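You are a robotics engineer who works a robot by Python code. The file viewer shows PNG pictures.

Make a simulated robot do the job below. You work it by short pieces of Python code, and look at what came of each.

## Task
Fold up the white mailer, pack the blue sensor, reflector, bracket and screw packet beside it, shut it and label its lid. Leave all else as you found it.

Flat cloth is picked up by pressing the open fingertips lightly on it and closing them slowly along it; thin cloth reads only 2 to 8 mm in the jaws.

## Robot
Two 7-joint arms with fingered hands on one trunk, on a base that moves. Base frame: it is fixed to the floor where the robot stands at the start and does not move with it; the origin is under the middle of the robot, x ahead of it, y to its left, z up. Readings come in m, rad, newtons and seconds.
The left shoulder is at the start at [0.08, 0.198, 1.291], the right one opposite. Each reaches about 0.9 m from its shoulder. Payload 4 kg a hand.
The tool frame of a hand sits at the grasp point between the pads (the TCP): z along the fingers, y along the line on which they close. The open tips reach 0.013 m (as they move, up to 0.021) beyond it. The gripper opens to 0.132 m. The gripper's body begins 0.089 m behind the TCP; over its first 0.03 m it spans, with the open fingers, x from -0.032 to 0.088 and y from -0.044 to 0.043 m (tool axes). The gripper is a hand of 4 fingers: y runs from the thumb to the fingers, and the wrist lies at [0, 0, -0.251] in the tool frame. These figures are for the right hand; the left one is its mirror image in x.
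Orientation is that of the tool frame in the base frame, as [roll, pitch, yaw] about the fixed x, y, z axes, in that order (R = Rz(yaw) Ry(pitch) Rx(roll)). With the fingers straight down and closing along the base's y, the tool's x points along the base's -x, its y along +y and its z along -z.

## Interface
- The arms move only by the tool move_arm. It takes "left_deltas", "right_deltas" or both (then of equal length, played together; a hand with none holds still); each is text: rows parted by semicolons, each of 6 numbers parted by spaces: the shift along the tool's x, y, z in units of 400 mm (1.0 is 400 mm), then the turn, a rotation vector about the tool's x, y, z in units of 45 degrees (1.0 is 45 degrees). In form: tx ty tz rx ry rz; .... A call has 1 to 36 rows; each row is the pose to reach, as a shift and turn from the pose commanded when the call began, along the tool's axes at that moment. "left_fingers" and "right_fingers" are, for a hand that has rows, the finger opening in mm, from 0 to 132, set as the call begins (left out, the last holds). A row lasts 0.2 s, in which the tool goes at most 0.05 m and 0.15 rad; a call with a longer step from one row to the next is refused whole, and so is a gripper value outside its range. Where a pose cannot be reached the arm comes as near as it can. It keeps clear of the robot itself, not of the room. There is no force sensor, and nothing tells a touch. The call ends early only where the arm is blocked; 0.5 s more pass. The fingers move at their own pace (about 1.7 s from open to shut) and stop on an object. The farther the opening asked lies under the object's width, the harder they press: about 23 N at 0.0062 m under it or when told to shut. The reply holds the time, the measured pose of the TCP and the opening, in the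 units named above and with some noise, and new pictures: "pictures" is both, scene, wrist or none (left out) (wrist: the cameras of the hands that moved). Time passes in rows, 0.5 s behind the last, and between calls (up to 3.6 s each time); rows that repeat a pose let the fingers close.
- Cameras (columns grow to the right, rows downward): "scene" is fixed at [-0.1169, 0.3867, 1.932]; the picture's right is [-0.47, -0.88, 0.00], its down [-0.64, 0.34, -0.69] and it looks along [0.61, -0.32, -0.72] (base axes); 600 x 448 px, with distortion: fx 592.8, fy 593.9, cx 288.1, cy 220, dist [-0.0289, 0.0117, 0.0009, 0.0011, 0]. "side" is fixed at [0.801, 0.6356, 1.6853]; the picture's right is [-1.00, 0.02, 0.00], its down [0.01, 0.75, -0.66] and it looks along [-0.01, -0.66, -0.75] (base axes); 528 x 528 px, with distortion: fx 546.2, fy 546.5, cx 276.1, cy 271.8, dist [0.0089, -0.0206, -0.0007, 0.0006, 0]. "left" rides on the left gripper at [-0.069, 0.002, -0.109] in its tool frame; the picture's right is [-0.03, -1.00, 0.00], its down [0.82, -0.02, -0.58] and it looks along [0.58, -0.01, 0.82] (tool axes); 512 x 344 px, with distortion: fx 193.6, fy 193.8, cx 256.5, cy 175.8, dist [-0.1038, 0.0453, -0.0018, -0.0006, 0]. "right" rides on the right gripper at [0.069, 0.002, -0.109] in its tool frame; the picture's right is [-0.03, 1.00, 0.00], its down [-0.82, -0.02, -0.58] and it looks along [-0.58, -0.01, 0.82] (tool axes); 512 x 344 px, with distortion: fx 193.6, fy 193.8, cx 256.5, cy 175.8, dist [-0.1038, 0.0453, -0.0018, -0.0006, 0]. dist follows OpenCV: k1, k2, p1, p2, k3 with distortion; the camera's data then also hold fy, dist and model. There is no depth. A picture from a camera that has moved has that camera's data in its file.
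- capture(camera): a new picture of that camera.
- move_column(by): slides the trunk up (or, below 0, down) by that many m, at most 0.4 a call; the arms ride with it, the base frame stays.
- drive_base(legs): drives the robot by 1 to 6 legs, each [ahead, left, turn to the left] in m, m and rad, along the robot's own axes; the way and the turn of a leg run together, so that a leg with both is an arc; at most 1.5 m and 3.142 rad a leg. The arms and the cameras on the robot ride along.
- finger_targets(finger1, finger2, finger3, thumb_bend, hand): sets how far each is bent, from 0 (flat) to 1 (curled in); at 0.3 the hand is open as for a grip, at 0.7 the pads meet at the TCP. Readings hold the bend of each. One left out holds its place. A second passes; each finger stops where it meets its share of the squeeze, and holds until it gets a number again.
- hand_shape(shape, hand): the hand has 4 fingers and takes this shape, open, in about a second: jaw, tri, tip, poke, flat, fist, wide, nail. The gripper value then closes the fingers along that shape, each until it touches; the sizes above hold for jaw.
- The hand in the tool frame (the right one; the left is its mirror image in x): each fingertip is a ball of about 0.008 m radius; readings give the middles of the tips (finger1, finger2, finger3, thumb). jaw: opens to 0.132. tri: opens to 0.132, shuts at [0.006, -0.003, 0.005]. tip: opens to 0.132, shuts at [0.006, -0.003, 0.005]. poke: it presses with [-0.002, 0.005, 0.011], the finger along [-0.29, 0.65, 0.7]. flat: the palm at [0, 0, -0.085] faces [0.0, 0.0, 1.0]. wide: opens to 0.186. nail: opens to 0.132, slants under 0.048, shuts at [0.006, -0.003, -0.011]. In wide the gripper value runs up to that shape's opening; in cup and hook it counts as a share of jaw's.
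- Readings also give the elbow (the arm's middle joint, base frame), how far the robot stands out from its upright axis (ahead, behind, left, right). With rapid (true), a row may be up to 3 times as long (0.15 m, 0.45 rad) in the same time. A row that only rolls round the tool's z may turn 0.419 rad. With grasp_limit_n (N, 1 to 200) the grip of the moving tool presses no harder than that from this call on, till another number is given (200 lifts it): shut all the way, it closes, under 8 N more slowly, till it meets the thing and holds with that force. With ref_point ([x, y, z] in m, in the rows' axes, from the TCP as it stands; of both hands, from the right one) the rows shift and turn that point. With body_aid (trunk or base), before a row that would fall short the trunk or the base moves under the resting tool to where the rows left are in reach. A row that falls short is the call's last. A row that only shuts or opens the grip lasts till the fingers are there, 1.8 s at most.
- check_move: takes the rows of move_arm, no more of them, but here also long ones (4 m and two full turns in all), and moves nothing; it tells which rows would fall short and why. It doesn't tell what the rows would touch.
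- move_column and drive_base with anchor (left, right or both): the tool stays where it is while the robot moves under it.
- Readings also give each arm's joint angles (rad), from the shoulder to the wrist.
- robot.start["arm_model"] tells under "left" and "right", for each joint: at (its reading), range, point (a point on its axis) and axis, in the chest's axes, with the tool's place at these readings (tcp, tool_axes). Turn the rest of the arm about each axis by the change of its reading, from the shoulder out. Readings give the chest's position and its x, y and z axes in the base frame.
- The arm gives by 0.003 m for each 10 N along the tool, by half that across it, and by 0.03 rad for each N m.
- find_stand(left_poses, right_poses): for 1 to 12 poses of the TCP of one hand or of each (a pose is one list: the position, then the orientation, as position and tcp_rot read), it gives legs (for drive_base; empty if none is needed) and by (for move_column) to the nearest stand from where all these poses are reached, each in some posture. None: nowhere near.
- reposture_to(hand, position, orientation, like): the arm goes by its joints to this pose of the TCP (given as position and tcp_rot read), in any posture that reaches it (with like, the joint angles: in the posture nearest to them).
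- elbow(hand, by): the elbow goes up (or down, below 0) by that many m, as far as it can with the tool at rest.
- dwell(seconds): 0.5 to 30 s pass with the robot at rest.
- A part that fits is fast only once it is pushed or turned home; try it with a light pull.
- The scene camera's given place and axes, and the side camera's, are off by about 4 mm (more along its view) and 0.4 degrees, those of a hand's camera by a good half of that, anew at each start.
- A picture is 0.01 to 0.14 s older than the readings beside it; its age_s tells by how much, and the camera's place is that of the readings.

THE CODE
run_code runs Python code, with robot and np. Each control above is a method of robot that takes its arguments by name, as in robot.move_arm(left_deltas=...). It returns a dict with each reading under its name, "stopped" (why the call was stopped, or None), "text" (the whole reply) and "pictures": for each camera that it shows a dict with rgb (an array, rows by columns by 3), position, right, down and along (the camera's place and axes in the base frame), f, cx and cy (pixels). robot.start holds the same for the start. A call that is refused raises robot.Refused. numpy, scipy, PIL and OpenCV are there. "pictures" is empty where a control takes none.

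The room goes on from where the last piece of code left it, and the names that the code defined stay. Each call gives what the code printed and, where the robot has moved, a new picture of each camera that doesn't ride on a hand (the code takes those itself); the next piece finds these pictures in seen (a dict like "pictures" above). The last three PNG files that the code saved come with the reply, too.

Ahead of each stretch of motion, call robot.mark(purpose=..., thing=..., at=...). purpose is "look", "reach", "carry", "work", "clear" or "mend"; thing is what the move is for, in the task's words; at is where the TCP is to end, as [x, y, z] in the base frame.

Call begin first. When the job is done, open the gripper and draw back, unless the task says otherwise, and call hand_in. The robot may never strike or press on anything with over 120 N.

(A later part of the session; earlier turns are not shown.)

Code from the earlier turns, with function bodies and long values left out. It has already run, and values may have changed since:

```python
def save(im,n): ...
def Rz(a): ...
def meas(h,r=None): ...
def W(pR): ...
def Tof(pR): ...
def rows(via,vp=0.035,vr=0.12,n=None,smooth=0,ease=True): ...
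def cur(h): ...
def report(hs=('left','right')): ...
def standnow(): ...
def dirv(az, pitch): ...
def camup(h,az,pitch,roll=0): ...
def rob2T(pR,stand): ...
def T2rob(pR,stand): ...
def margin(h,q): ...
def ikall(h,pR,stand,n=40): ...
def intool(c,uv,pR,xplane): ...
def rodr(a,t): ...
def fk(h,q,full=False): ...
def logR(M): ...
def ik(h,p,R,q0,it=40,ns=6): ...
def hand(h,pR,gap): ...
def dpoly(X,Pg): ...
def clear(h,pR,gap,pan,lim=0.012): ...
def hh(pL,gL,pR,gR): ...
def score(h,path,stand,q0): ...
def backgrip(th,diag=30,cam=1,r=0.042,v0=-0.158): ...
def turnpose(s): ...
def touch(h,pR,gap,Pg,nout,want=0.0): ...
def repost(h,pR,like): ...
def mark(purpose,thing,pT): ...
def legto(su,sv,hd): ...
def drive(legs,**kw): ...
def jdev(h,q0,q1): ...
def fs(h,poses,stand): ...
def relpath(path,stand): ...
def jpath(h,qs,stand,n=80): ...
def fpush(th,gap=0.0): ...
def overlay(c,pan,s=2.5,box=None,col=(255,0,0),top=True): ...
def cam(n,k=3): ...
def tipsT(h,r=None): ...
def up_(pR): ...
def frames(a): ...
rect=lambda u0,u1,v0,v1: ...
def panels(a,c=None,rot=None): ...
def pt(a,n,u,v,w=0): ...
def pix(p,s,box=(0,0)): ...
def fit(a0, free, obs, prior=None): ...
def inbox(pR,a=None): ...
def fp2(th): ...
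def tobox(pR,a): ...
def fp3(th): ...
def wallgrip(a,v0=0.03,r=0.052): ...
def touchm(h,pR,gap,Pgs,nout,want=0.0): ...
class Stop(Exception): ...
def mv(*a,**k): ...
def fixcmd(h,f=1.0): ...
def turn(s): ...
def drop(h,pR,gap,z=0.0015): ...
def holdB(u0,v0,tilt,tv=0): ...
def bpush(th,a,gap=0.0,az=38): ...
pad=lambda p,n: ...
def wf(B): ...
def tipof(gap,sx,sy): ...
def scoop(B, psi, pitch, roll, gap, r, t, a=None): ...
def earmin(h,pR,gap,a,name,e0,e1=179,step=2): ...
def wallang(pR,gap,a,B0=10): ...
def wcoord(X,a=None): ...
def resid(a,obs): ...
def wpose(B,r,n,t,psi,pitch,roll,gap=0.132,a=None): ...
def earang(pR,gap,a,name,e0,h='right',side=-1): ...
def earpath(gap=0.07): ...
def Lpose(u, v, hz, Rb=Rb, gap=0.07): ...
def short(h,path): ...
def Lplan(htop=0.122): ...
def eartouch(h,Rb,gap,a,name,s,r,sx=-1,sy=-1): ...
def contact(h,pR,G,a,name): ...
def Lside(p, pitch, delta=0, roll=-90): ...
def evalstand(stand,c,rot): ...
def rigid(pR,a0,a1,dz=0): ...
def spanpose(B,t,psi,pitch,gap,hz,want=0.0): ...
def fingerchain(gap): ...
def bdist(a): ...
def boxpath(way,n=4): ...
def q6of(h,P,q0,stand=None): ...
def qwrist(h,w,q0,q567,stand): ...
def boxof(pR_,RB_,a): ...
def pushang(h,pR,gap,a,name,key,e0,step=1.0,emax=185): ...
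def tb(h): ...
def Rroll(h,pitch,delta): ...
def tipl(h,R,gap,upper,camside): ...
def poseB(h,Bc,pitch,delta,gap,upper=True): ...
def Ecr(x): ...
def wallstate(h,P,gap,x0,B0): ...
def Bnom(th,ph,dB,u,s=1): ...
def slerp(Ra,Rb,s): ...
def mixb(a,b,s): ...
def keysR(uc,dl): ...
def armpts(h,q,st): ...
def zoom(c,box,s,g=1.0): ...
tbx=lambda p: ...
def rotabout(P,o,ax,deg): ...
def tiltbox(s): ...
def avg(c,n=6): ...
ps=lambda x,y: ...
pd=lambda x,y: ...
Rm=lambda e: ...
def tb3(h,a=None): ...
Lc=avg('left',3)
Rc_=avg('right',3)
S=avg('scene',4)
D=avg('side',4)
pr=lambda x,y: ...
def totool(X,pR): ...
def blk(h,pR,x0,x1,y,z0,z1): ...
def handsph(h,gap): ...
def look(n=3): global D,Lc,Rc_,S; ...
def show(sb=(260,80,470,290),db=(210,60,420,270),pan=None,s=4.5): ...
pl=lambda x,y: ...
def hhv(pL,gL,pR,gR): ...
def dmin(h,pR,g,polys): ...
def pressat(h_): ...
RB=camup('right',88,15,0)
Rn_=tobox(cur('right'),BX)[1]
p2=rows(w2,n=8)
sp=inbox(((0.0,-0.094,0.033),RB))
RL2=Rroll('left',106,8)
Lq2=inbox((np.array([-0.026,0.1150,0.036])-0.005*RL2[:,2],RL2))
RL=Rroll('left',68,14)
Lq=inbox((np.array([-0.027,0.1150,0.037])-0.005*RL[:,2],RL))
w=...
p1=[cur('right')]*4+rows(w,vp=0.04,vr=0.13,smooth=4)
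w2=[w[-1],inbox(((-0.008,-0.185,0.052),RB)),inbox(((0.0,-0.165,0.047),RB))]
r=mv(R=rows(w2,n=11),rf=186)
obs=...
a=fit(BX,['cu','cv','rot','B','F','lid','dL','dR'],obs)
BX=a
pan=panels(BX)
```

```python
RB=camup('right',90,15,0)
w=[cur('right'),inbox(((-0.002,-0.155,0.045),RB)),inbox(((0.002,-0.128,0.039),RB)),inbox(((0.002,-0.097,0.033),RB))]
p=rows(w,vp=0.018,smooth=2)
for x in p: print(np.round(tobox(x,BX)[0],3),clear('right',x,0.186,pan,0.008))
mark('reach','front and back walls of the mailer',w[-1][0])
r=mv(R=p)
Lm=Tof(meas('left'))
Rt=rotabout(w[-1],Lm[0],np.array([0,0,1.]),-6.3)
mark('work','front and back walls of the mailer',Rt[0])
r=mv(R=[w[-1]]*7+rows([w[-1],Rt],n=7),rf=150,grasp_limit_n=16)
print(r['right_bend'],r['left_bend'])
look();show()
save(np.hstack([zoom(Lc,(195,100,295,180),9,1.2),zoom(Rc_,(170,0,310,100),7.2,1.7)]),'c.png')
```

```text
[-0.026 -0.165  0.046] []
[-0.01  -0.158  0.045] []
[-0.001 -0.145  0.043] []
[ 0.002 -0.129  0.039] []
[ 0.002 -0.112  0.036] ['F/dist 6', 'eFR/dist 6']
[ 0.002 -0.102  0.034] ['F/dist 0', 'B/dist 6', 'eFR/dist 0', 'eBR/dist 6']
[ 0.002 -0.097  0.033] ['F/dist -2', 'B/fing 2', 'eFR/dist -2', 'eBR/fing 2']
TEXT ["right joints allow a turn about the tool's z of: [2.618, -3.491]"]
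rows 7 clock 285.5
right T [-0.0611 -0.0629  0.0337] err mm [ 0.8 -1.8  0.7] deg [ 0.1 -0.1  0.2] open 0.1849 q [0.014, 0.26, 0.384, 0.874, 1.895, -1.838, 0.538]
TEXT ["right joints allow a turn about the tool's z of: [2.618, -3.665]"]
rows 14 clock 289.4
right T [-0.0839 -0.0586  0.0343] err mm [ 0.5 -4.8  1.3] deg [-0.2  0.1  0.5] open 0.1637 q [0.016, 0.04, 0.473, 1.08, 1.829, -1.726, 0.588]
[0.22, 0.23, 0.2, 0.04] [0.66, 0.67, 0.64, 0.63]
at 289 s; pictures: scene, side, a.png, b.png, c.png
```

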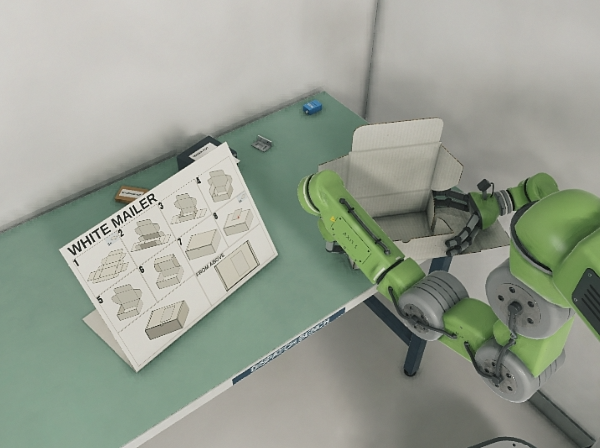

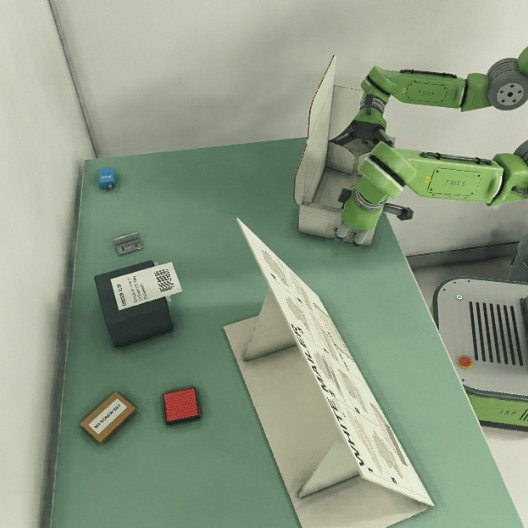

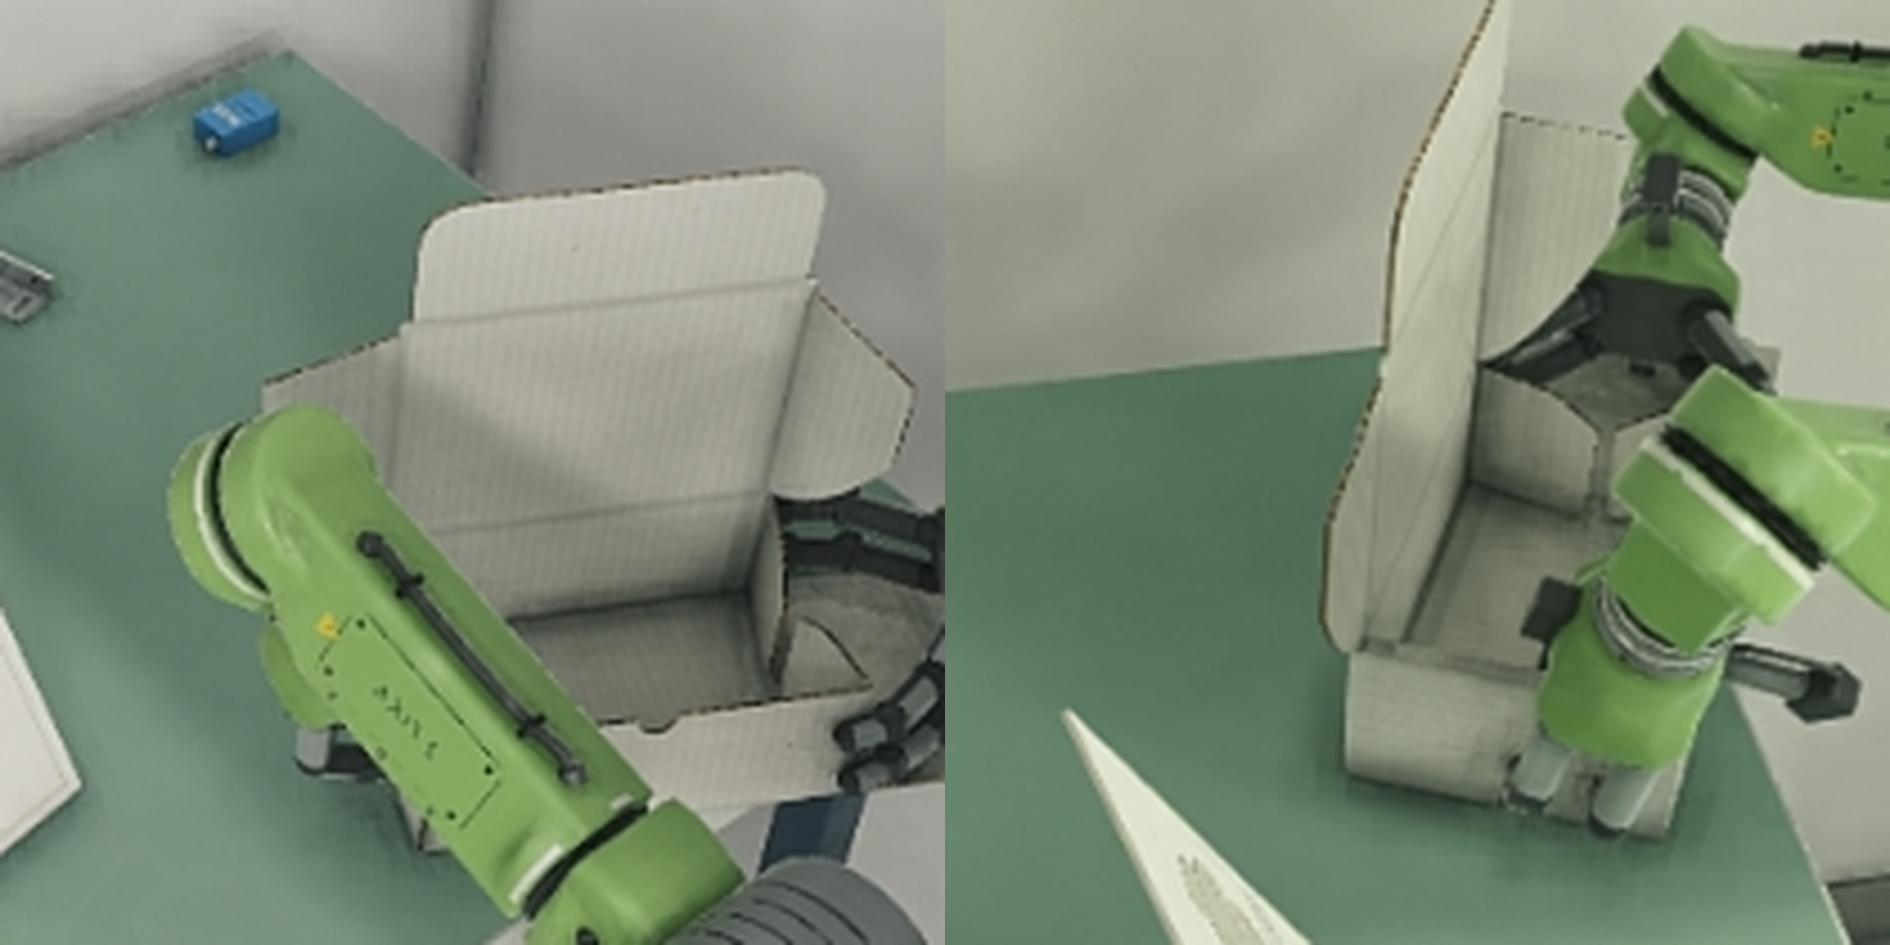

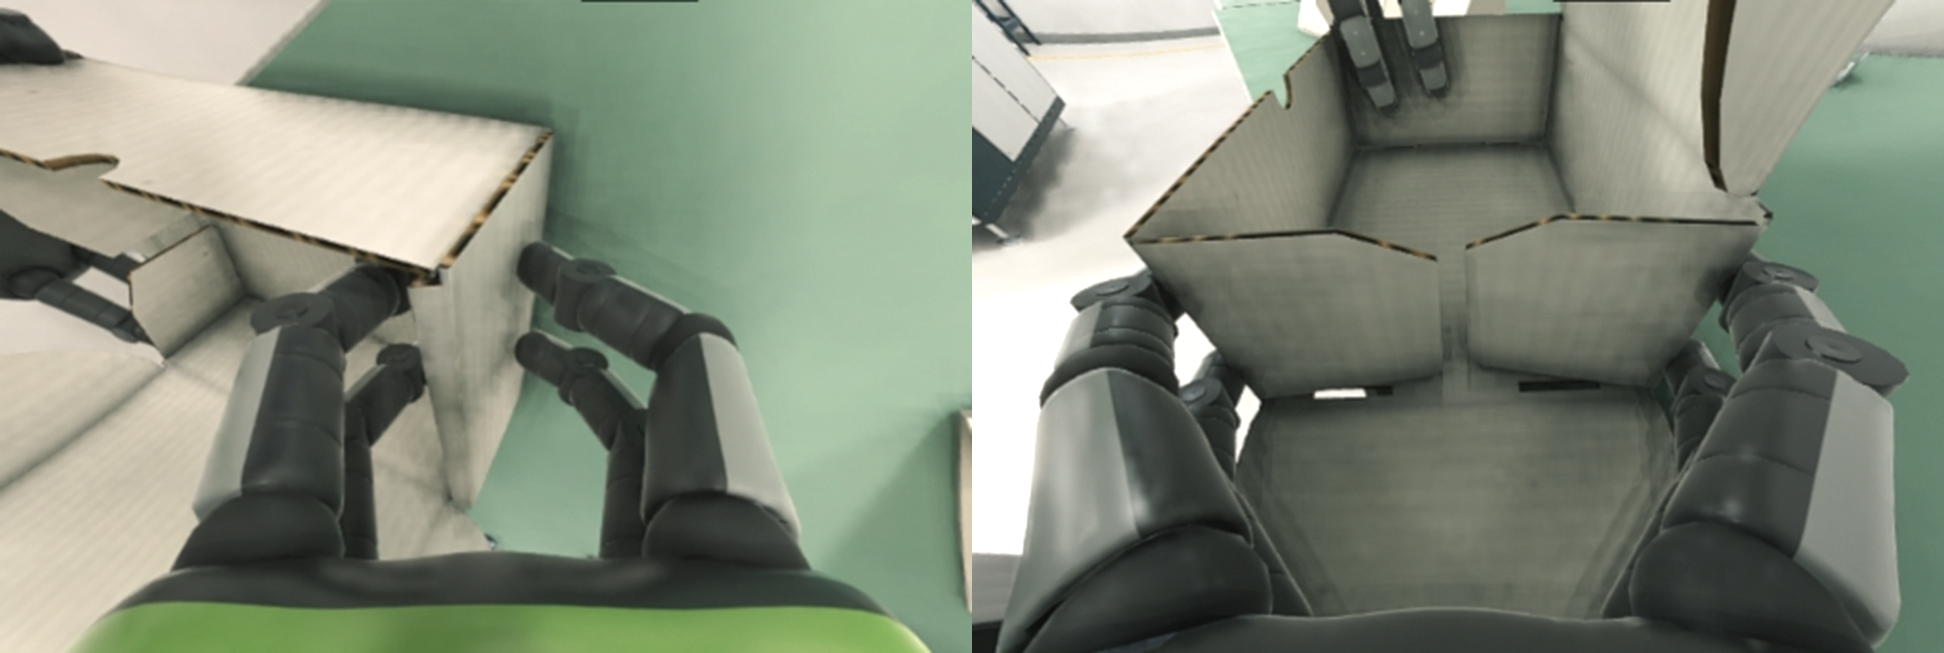

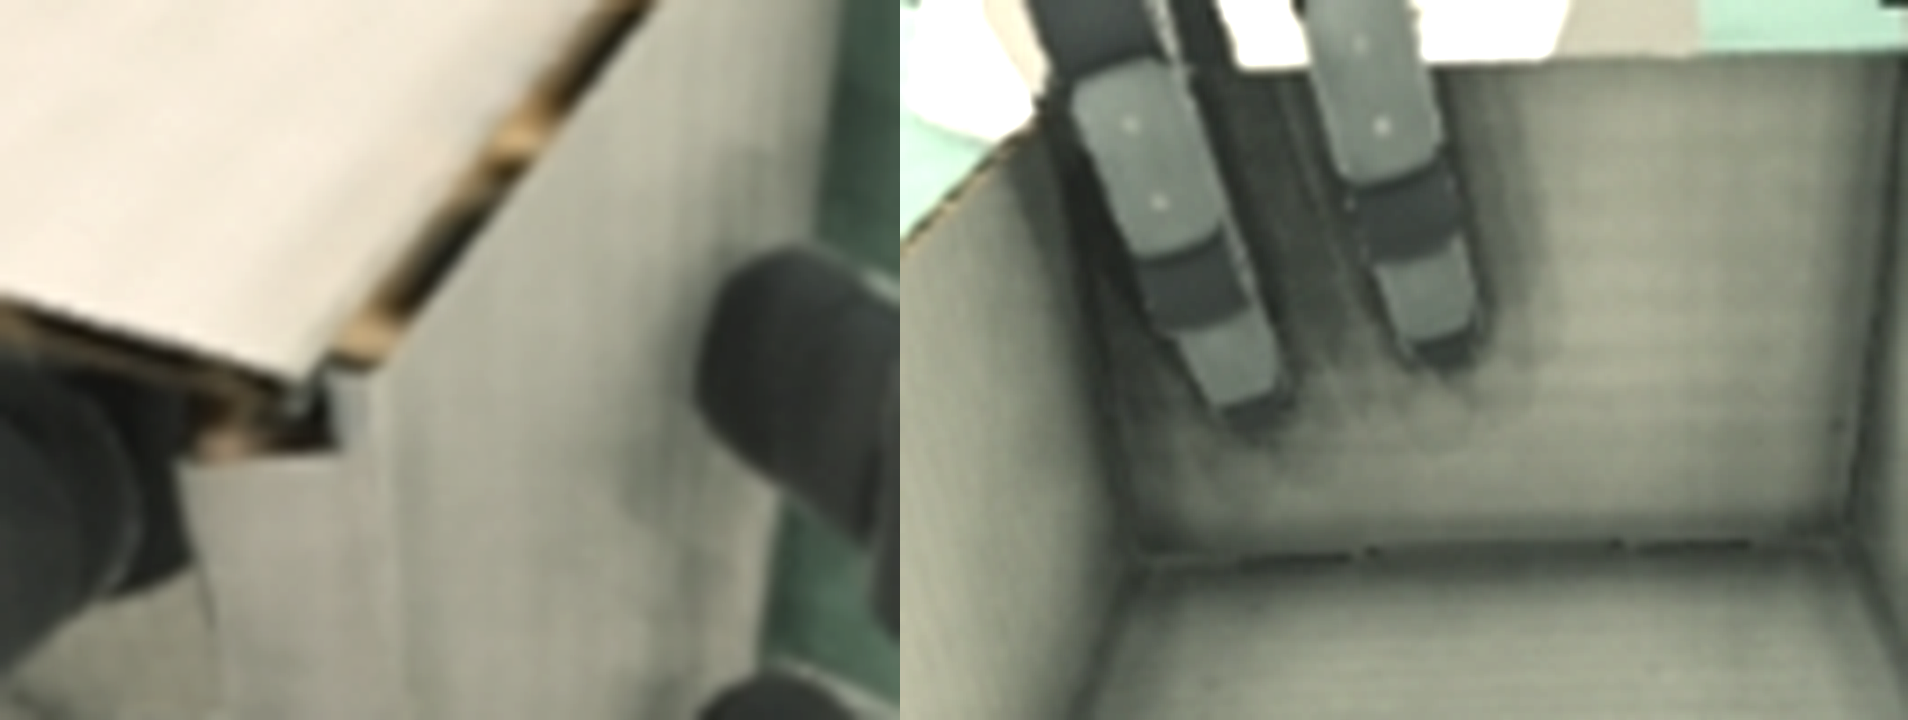

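```python
BX.update(B=91.5,F=91.5)
cc=rotabout((np.array([BX['cu'],BX['cv'],0]),np.eye(3)),Lm[0],np.array([0,0,1.]),-6.3)[0]
BX.update(cu=cc[0],cv=cc[1],rot=BX['rot']-6.3)
mark('work','left side wall of the mailer',cur('left')[0])
r=mv(L=[cur('left')]*6,lf=0,grasp_limit_n=200)
report(['right']); print(r['left_bend'],tb3('left'))
look();show()
save(np.hstack([zoom(Lc,(195,100,295,180),9,1.2),zoom(Rc_,(170,0,310,100),7.2,1.7)]),'c.png')
```

```text
TEXT ["left joints allow a turn about the tool's z of: [2.269, -4.363]"]
rows 6 clock 290.7
left T [-0.0063  0.1499  0.0413] err mm [ 1.1  3.2 -0.2] deg [ 0.4 -0.2  0.2] open 0.016 q [0.356, -0.117, 1.239, 0.73, 1.258, -2.241, -1.126]
right T [-0.0842 -0.0586  0.0343] err mm [ 0.2 -4.8  1.3] deg [-0.1  0.   0.4] open 0.1635 q [0.016, 0.042, 0.475, 1.079, 1.831, -1.731, 0.59]
[0.71, 0.7, 0.68, 0.65] [[-0.0478  0.1092  0.0368]
 [-0.0127  0.1106  0.0464]
 [-0.0127  0.1302  0.0381]
 [-0.0481  0.1285  0.0292]]
at 291 s; pictures: scene, side, a.png, b.png, c.png
```

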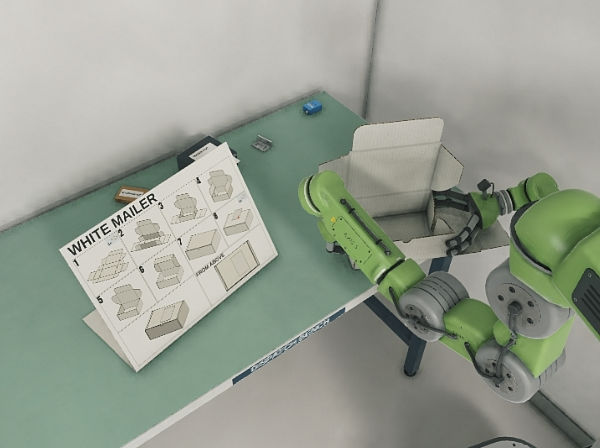

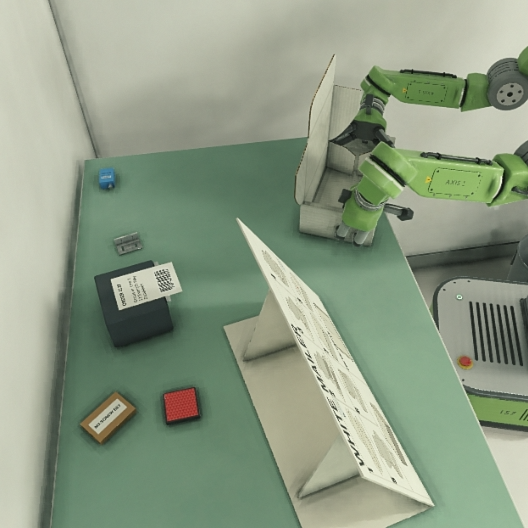

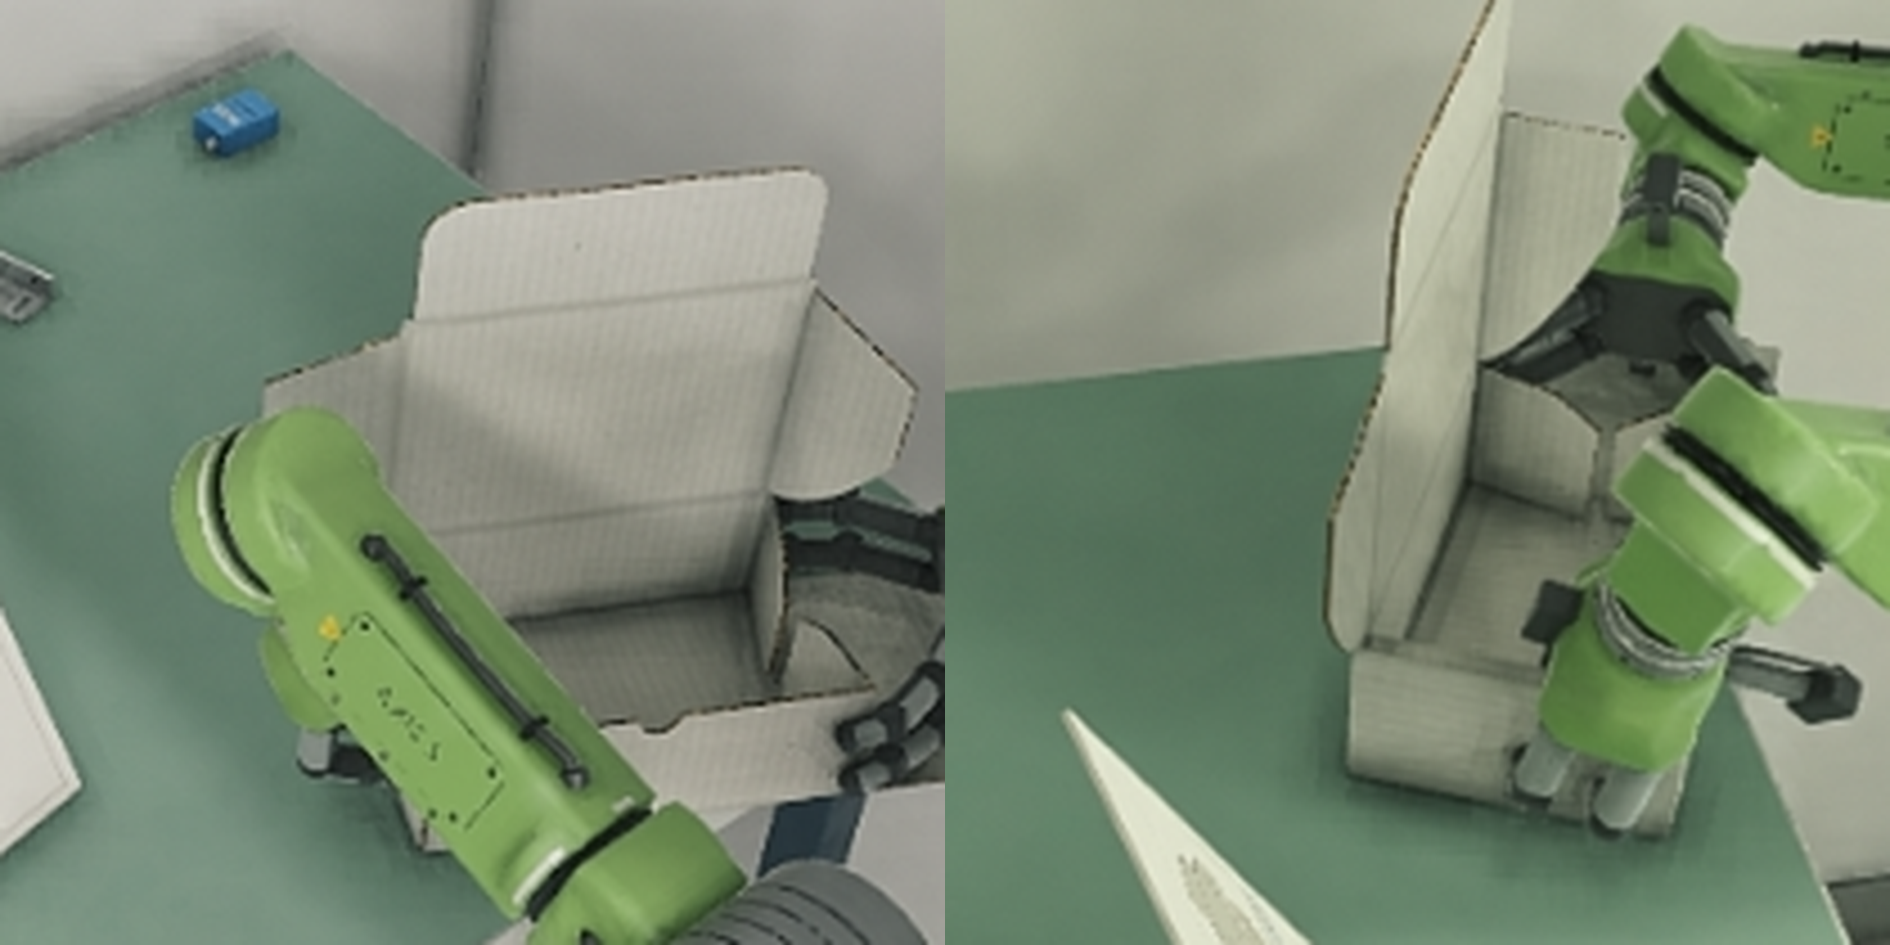

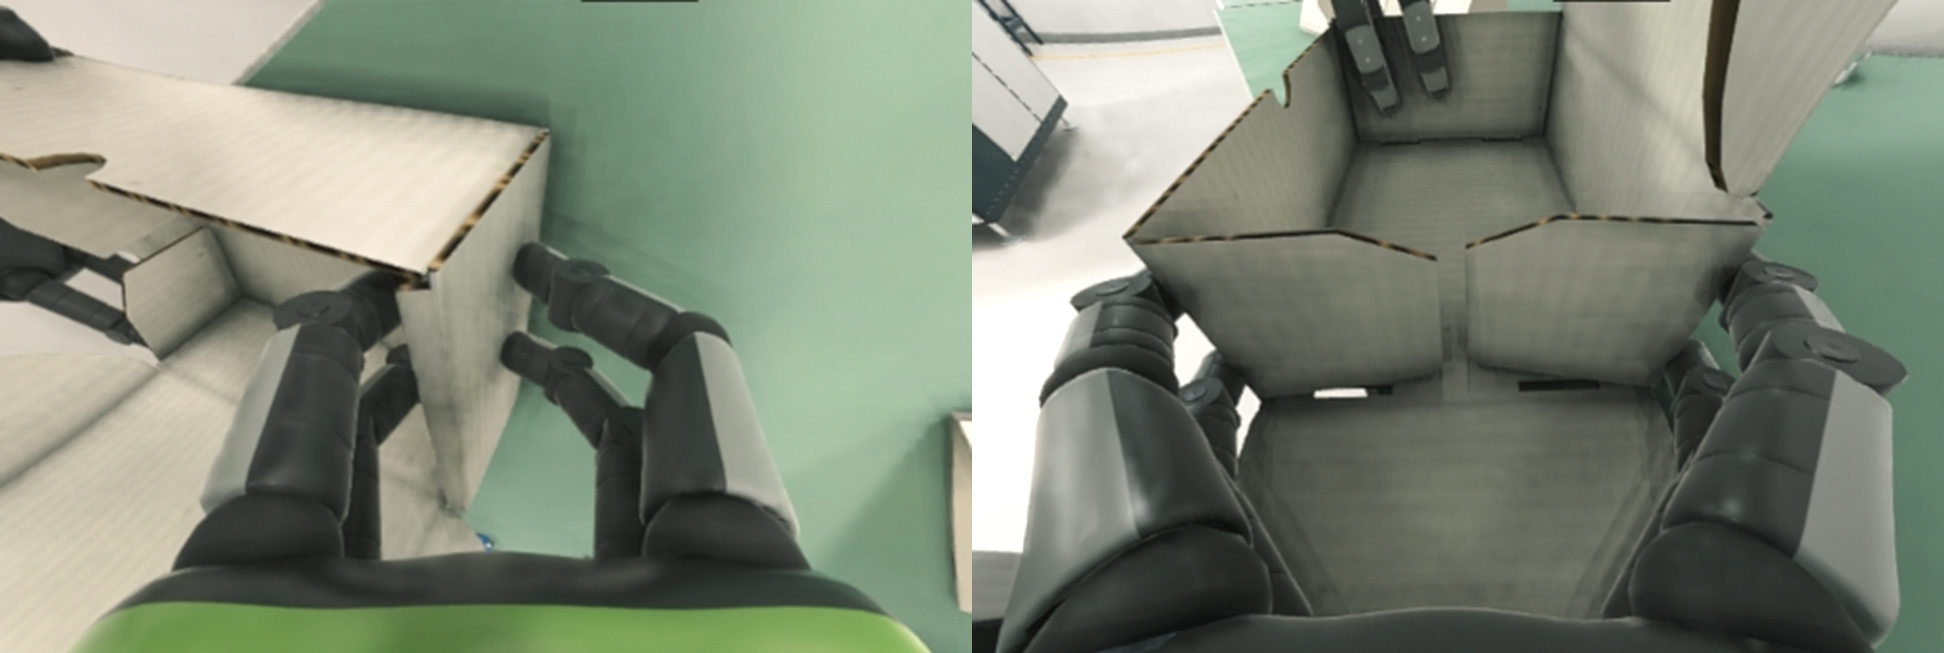

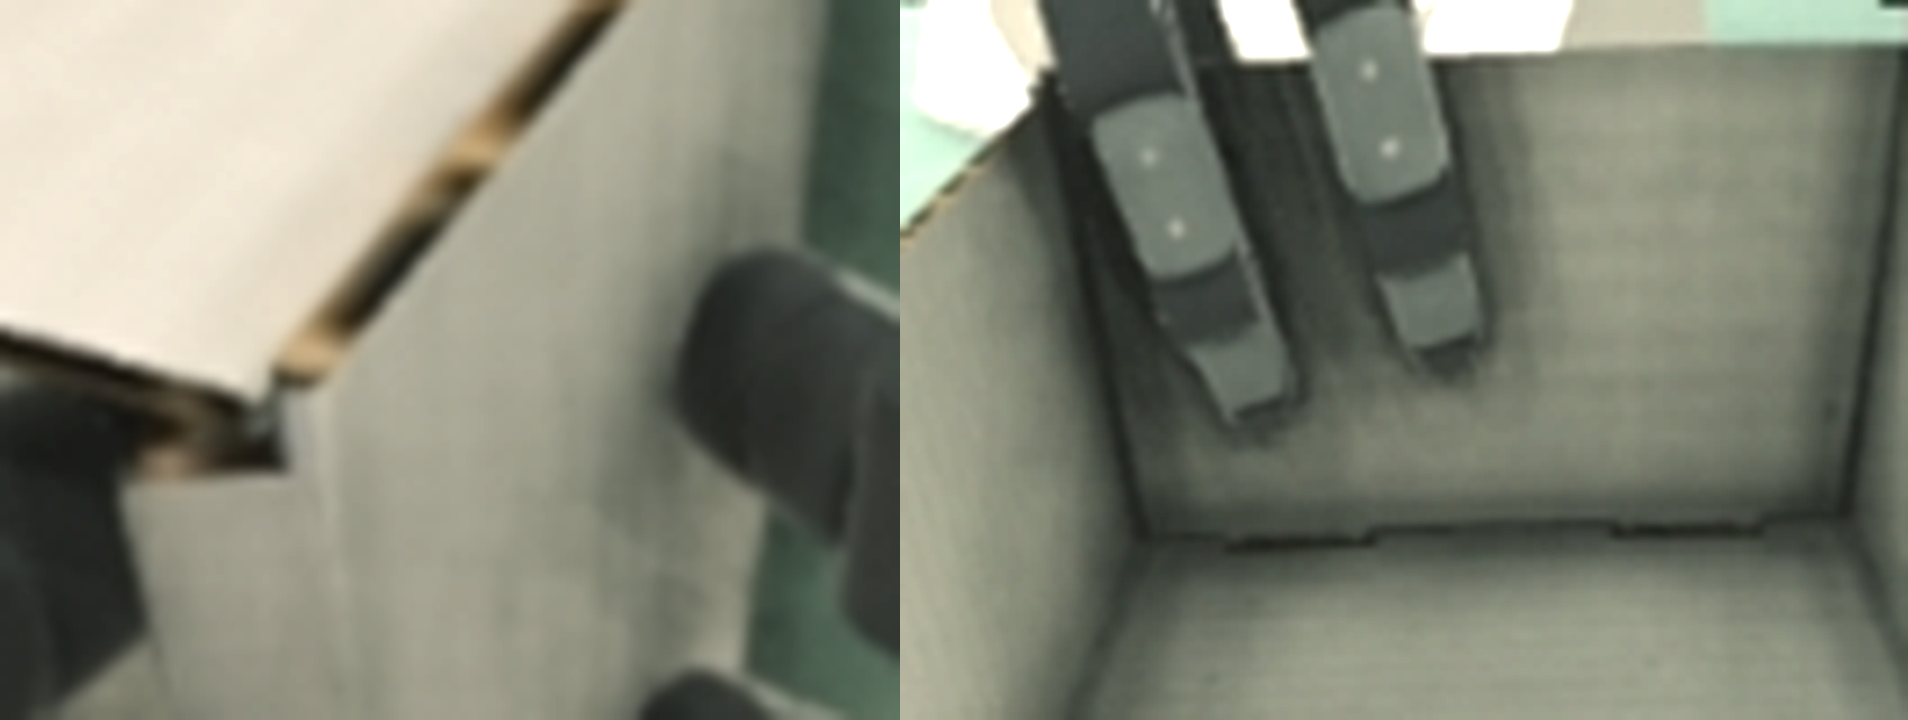

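```python
Rc_pre=Rc_; Lc_pre=Lc
Lm=Tof(meas('left')); tp=np.array(tipsT('left')); off=Lm[0]-cur('left')[0]
Mb=Rz(BX['rot']); piv=tp.mean(0)-off*0.4
L0=(cur('left')[0]+off*0.6+[0,0,-0.001],cur('left')[1])
pL=[L0]*2+[rotabout(L0,piv,Mb[:,0],t) for t in np.r_[np.linspace(2,35,12),36]]
print(short('left',pL), np.round(tobox(pL[-1],BX)[1][:,2],2))
mark('work','left inner wall of the mailer, tabs into the slots',pL[-1][0])
r=mv(L=pL)
report(['right']); print(r['left_bend'],tb3('left'))
look(4);show()
save(np.vstack([np.hstack([zoom(Lc_pre,(195,100,295,180),7,1.2),zoom(Rc_pre,(190,45,310,90),560/45,1.8)]),np.hstack([zoom(Lc,(235,100,335,180),7,1.2),zoom(Rc_,(190,45,310,90),560/45,1.8)])]),'c.png')
```

```text
every row is in reach [ 0.24  0.23 -0.94]
TEXT ["left joints allow a turn about the tool's z of: [1.92, -4.189]"]
rows 15 clock 294.2
left T [-0.0056  0.1481  0.0394] err mm [1.9 0.7 0.1] deg [-0.7  0.4  0.8] open 0.0144 q [0.03, -0.29, 1.189, 1.082, 0.532, -2.086, -1.121]
right T [-0.0848 -0.0557  0.0344] err mm [-0.4 -2.   1.4] deg [-0.2  0.1  0.2] open 0.1631 q [0.01, 0.038, 0.473, 1.082, 1.826, -1.719, 0.586]
[0.72, 0.73, 0.67, 0.65] [[-0.0463  0.1116  0.032 ]
 [-0.0107  0.112   0.0423]
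 [-0.011   0.1315  0.0424]
 [-0.0469  0.1302  0.0347]]
at 294 s; pictures: scene, side, a.png, b.png
```

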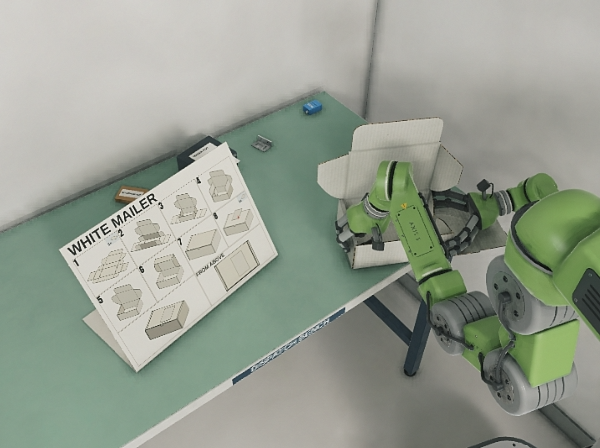

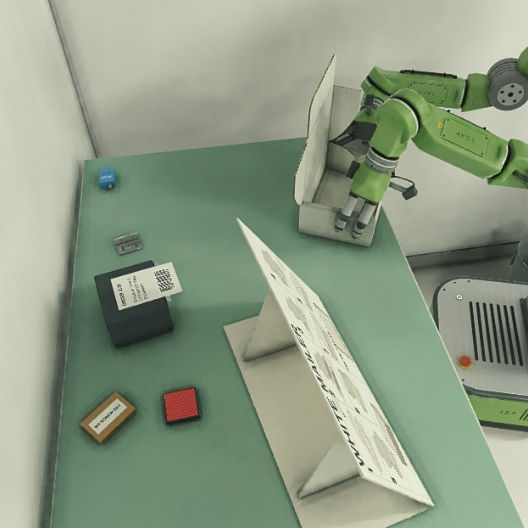

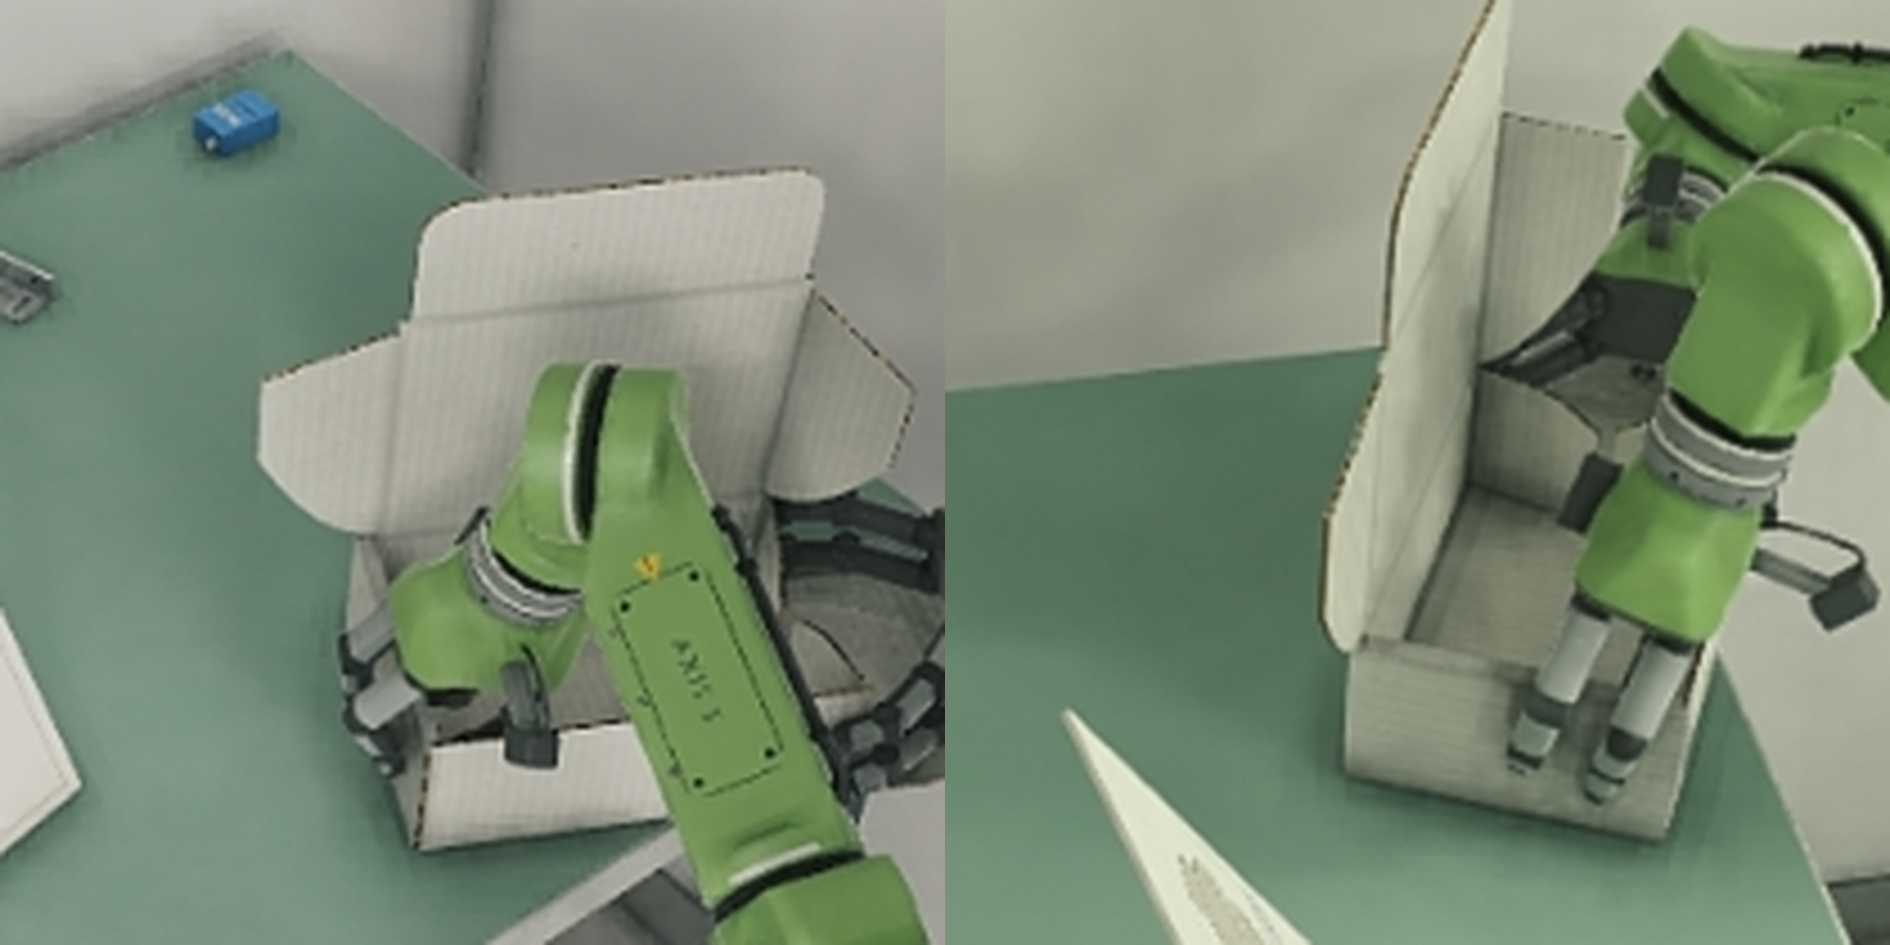

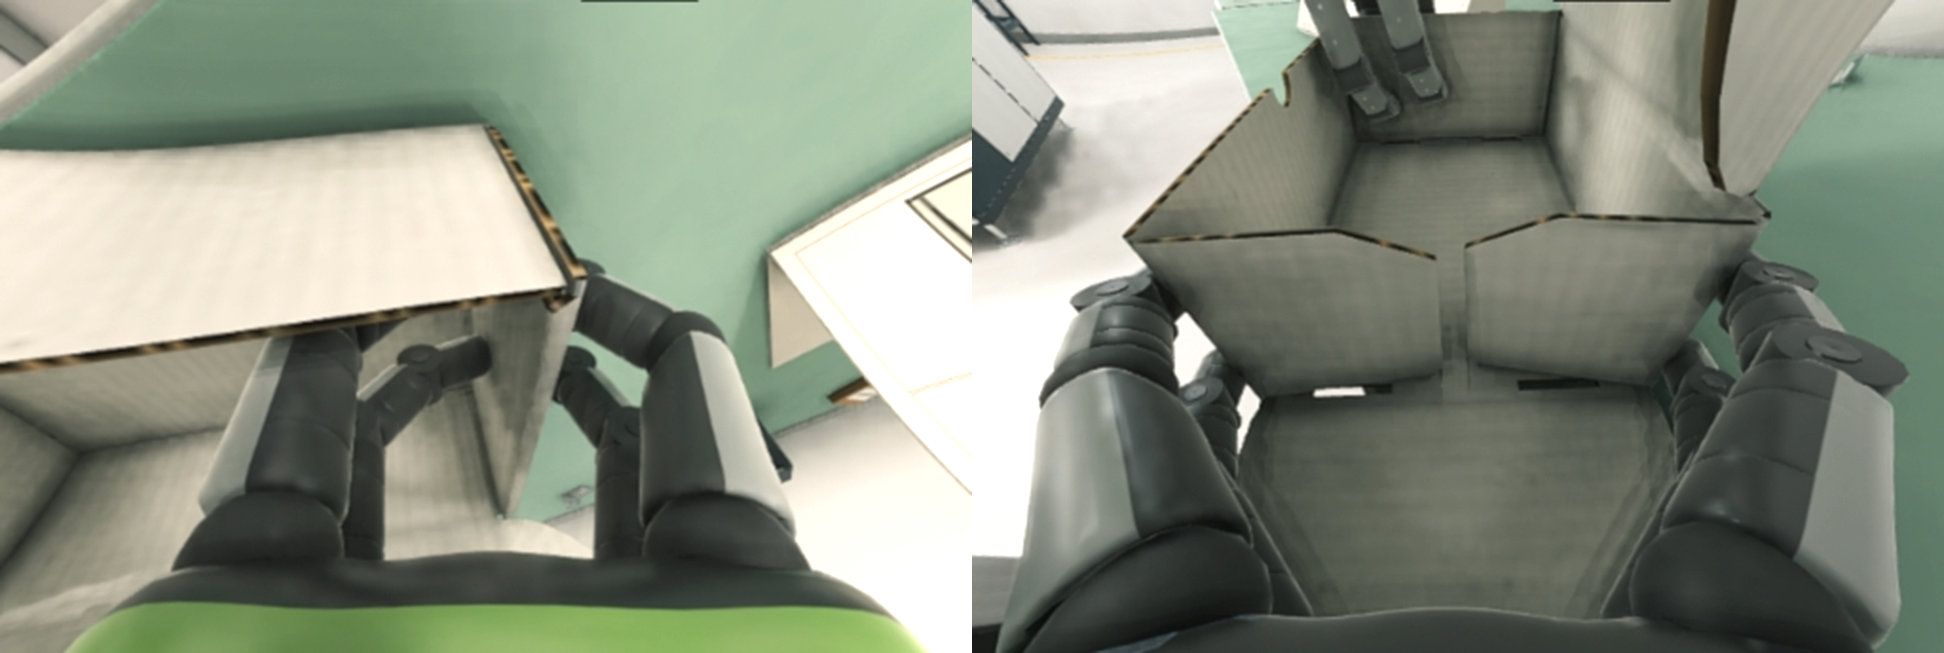

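```python
save(np.vstack([zoom(Rc_pre,(195,62,310,82),14,1.9),zoom(Rc_,(195,62,310,82),14,1.9),zoom(Rc_pre,(195,0,310,20),14,1.5),zoom(Rc_,(195,0,310,20),14,1.5)]),'c.png')
save(np.hstack([zoom(Lc_pre,(195,120,255,180),11,1.2),zoom(Lc,(265,120,325,180),11,1.2)]),'d.png')
```

```text
at 294 s; pictures: c.png, d.png
```

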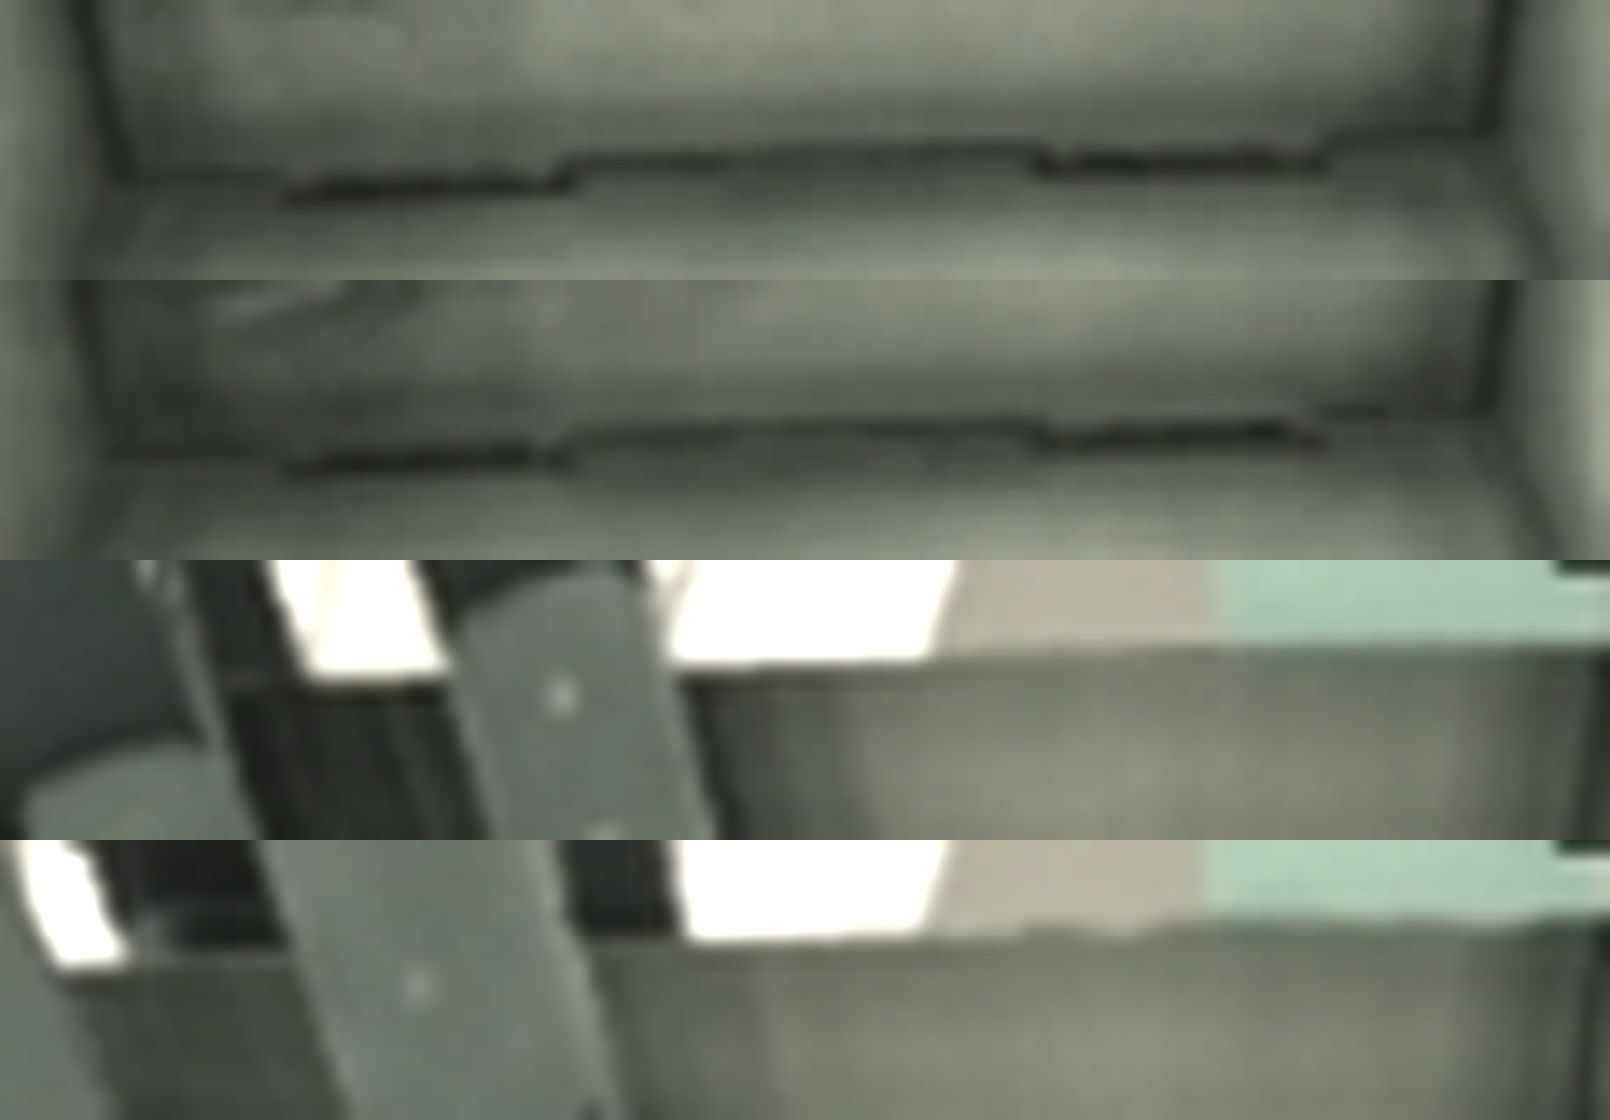

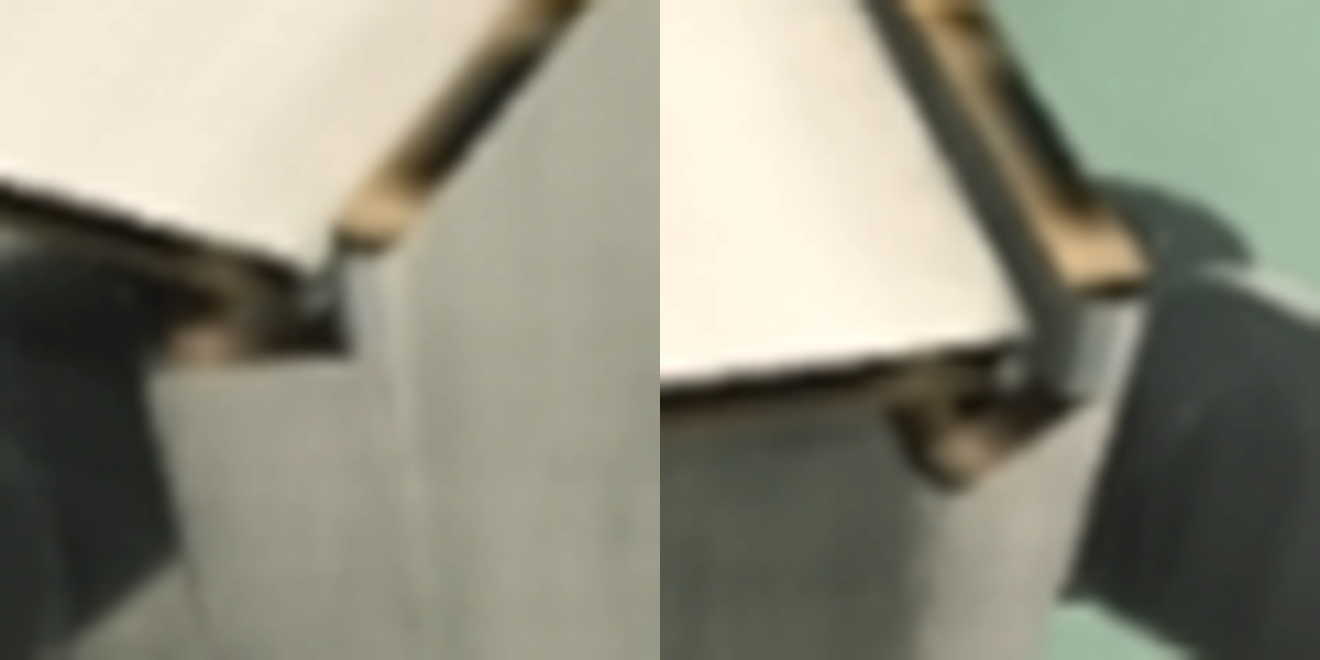

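```python
Lroll=cur('left')
Ld=(Lroll[0]+[0,0,-0.023],Lroll[1])
mark('work','left inner wall of the mailer, tabs into the slots',Ld[0])
r=mv(L=rows([Lroll,Ld],n=7))
report(['right']); print(r['left_bend'],tb3('left'))
Rc_p2=Rc_;Lc_p2=Lc
look(4)
save(np.hstack([zoom(Lc,(0,0,512,344),1.9,1.2),zoom(Rc_,(0,0,512,344),1.9,1.3)]),'b.png')
save(np.vstack([zoom(Rc_p2,(195,62,310,82),14,1.9),zoom(Rc_,(195,62,310,82),14,1.9),zoom(Rc_p2,(195,0,310,20),14,1.5),zoom(Rc_,(195,0,310,20),14,1.5)]),'c.png')
save(np.hstack([zoom(Lc_p2,(265,120,325,200),9,1.2),zoom(Lc,(265,120,325,200),9,1.2)]),'d.png')
```

```text
TEXT ["left joints allow a turn about the tool's z of: [1.92, -4.189]"]
rows 7 clock 295.8
left T [-0.006   0.1469  0.0334] err mm [ 1.4 -0.6 17.1] deg [-0.6 -0.8  1. ] open 0.0161 q [0.024, -0.286, 1.164, 1.087, 0.499, -2.044, -1.134]
right T [-0.0861 -0.0562  0.0346] err mm [-1.7 -2.4  1.6] deg [-0.2  0.1  0. ] open 0.1628 q [0.007, 0.042, 0.469, 1.079, 1.819, -1.709, 0.583]
[0.72, 0.73, 0.66, 0.65] [[-0.0461  0.1122  0.027 ]
 [-0.0127  0.1124  0.0384]
 [-0.0105  0.1309  0.0376]
 [-0.0457  0.1303  0.0292]]
at 296 s; pictures: scene, side, b.png, c.png, d.png
```

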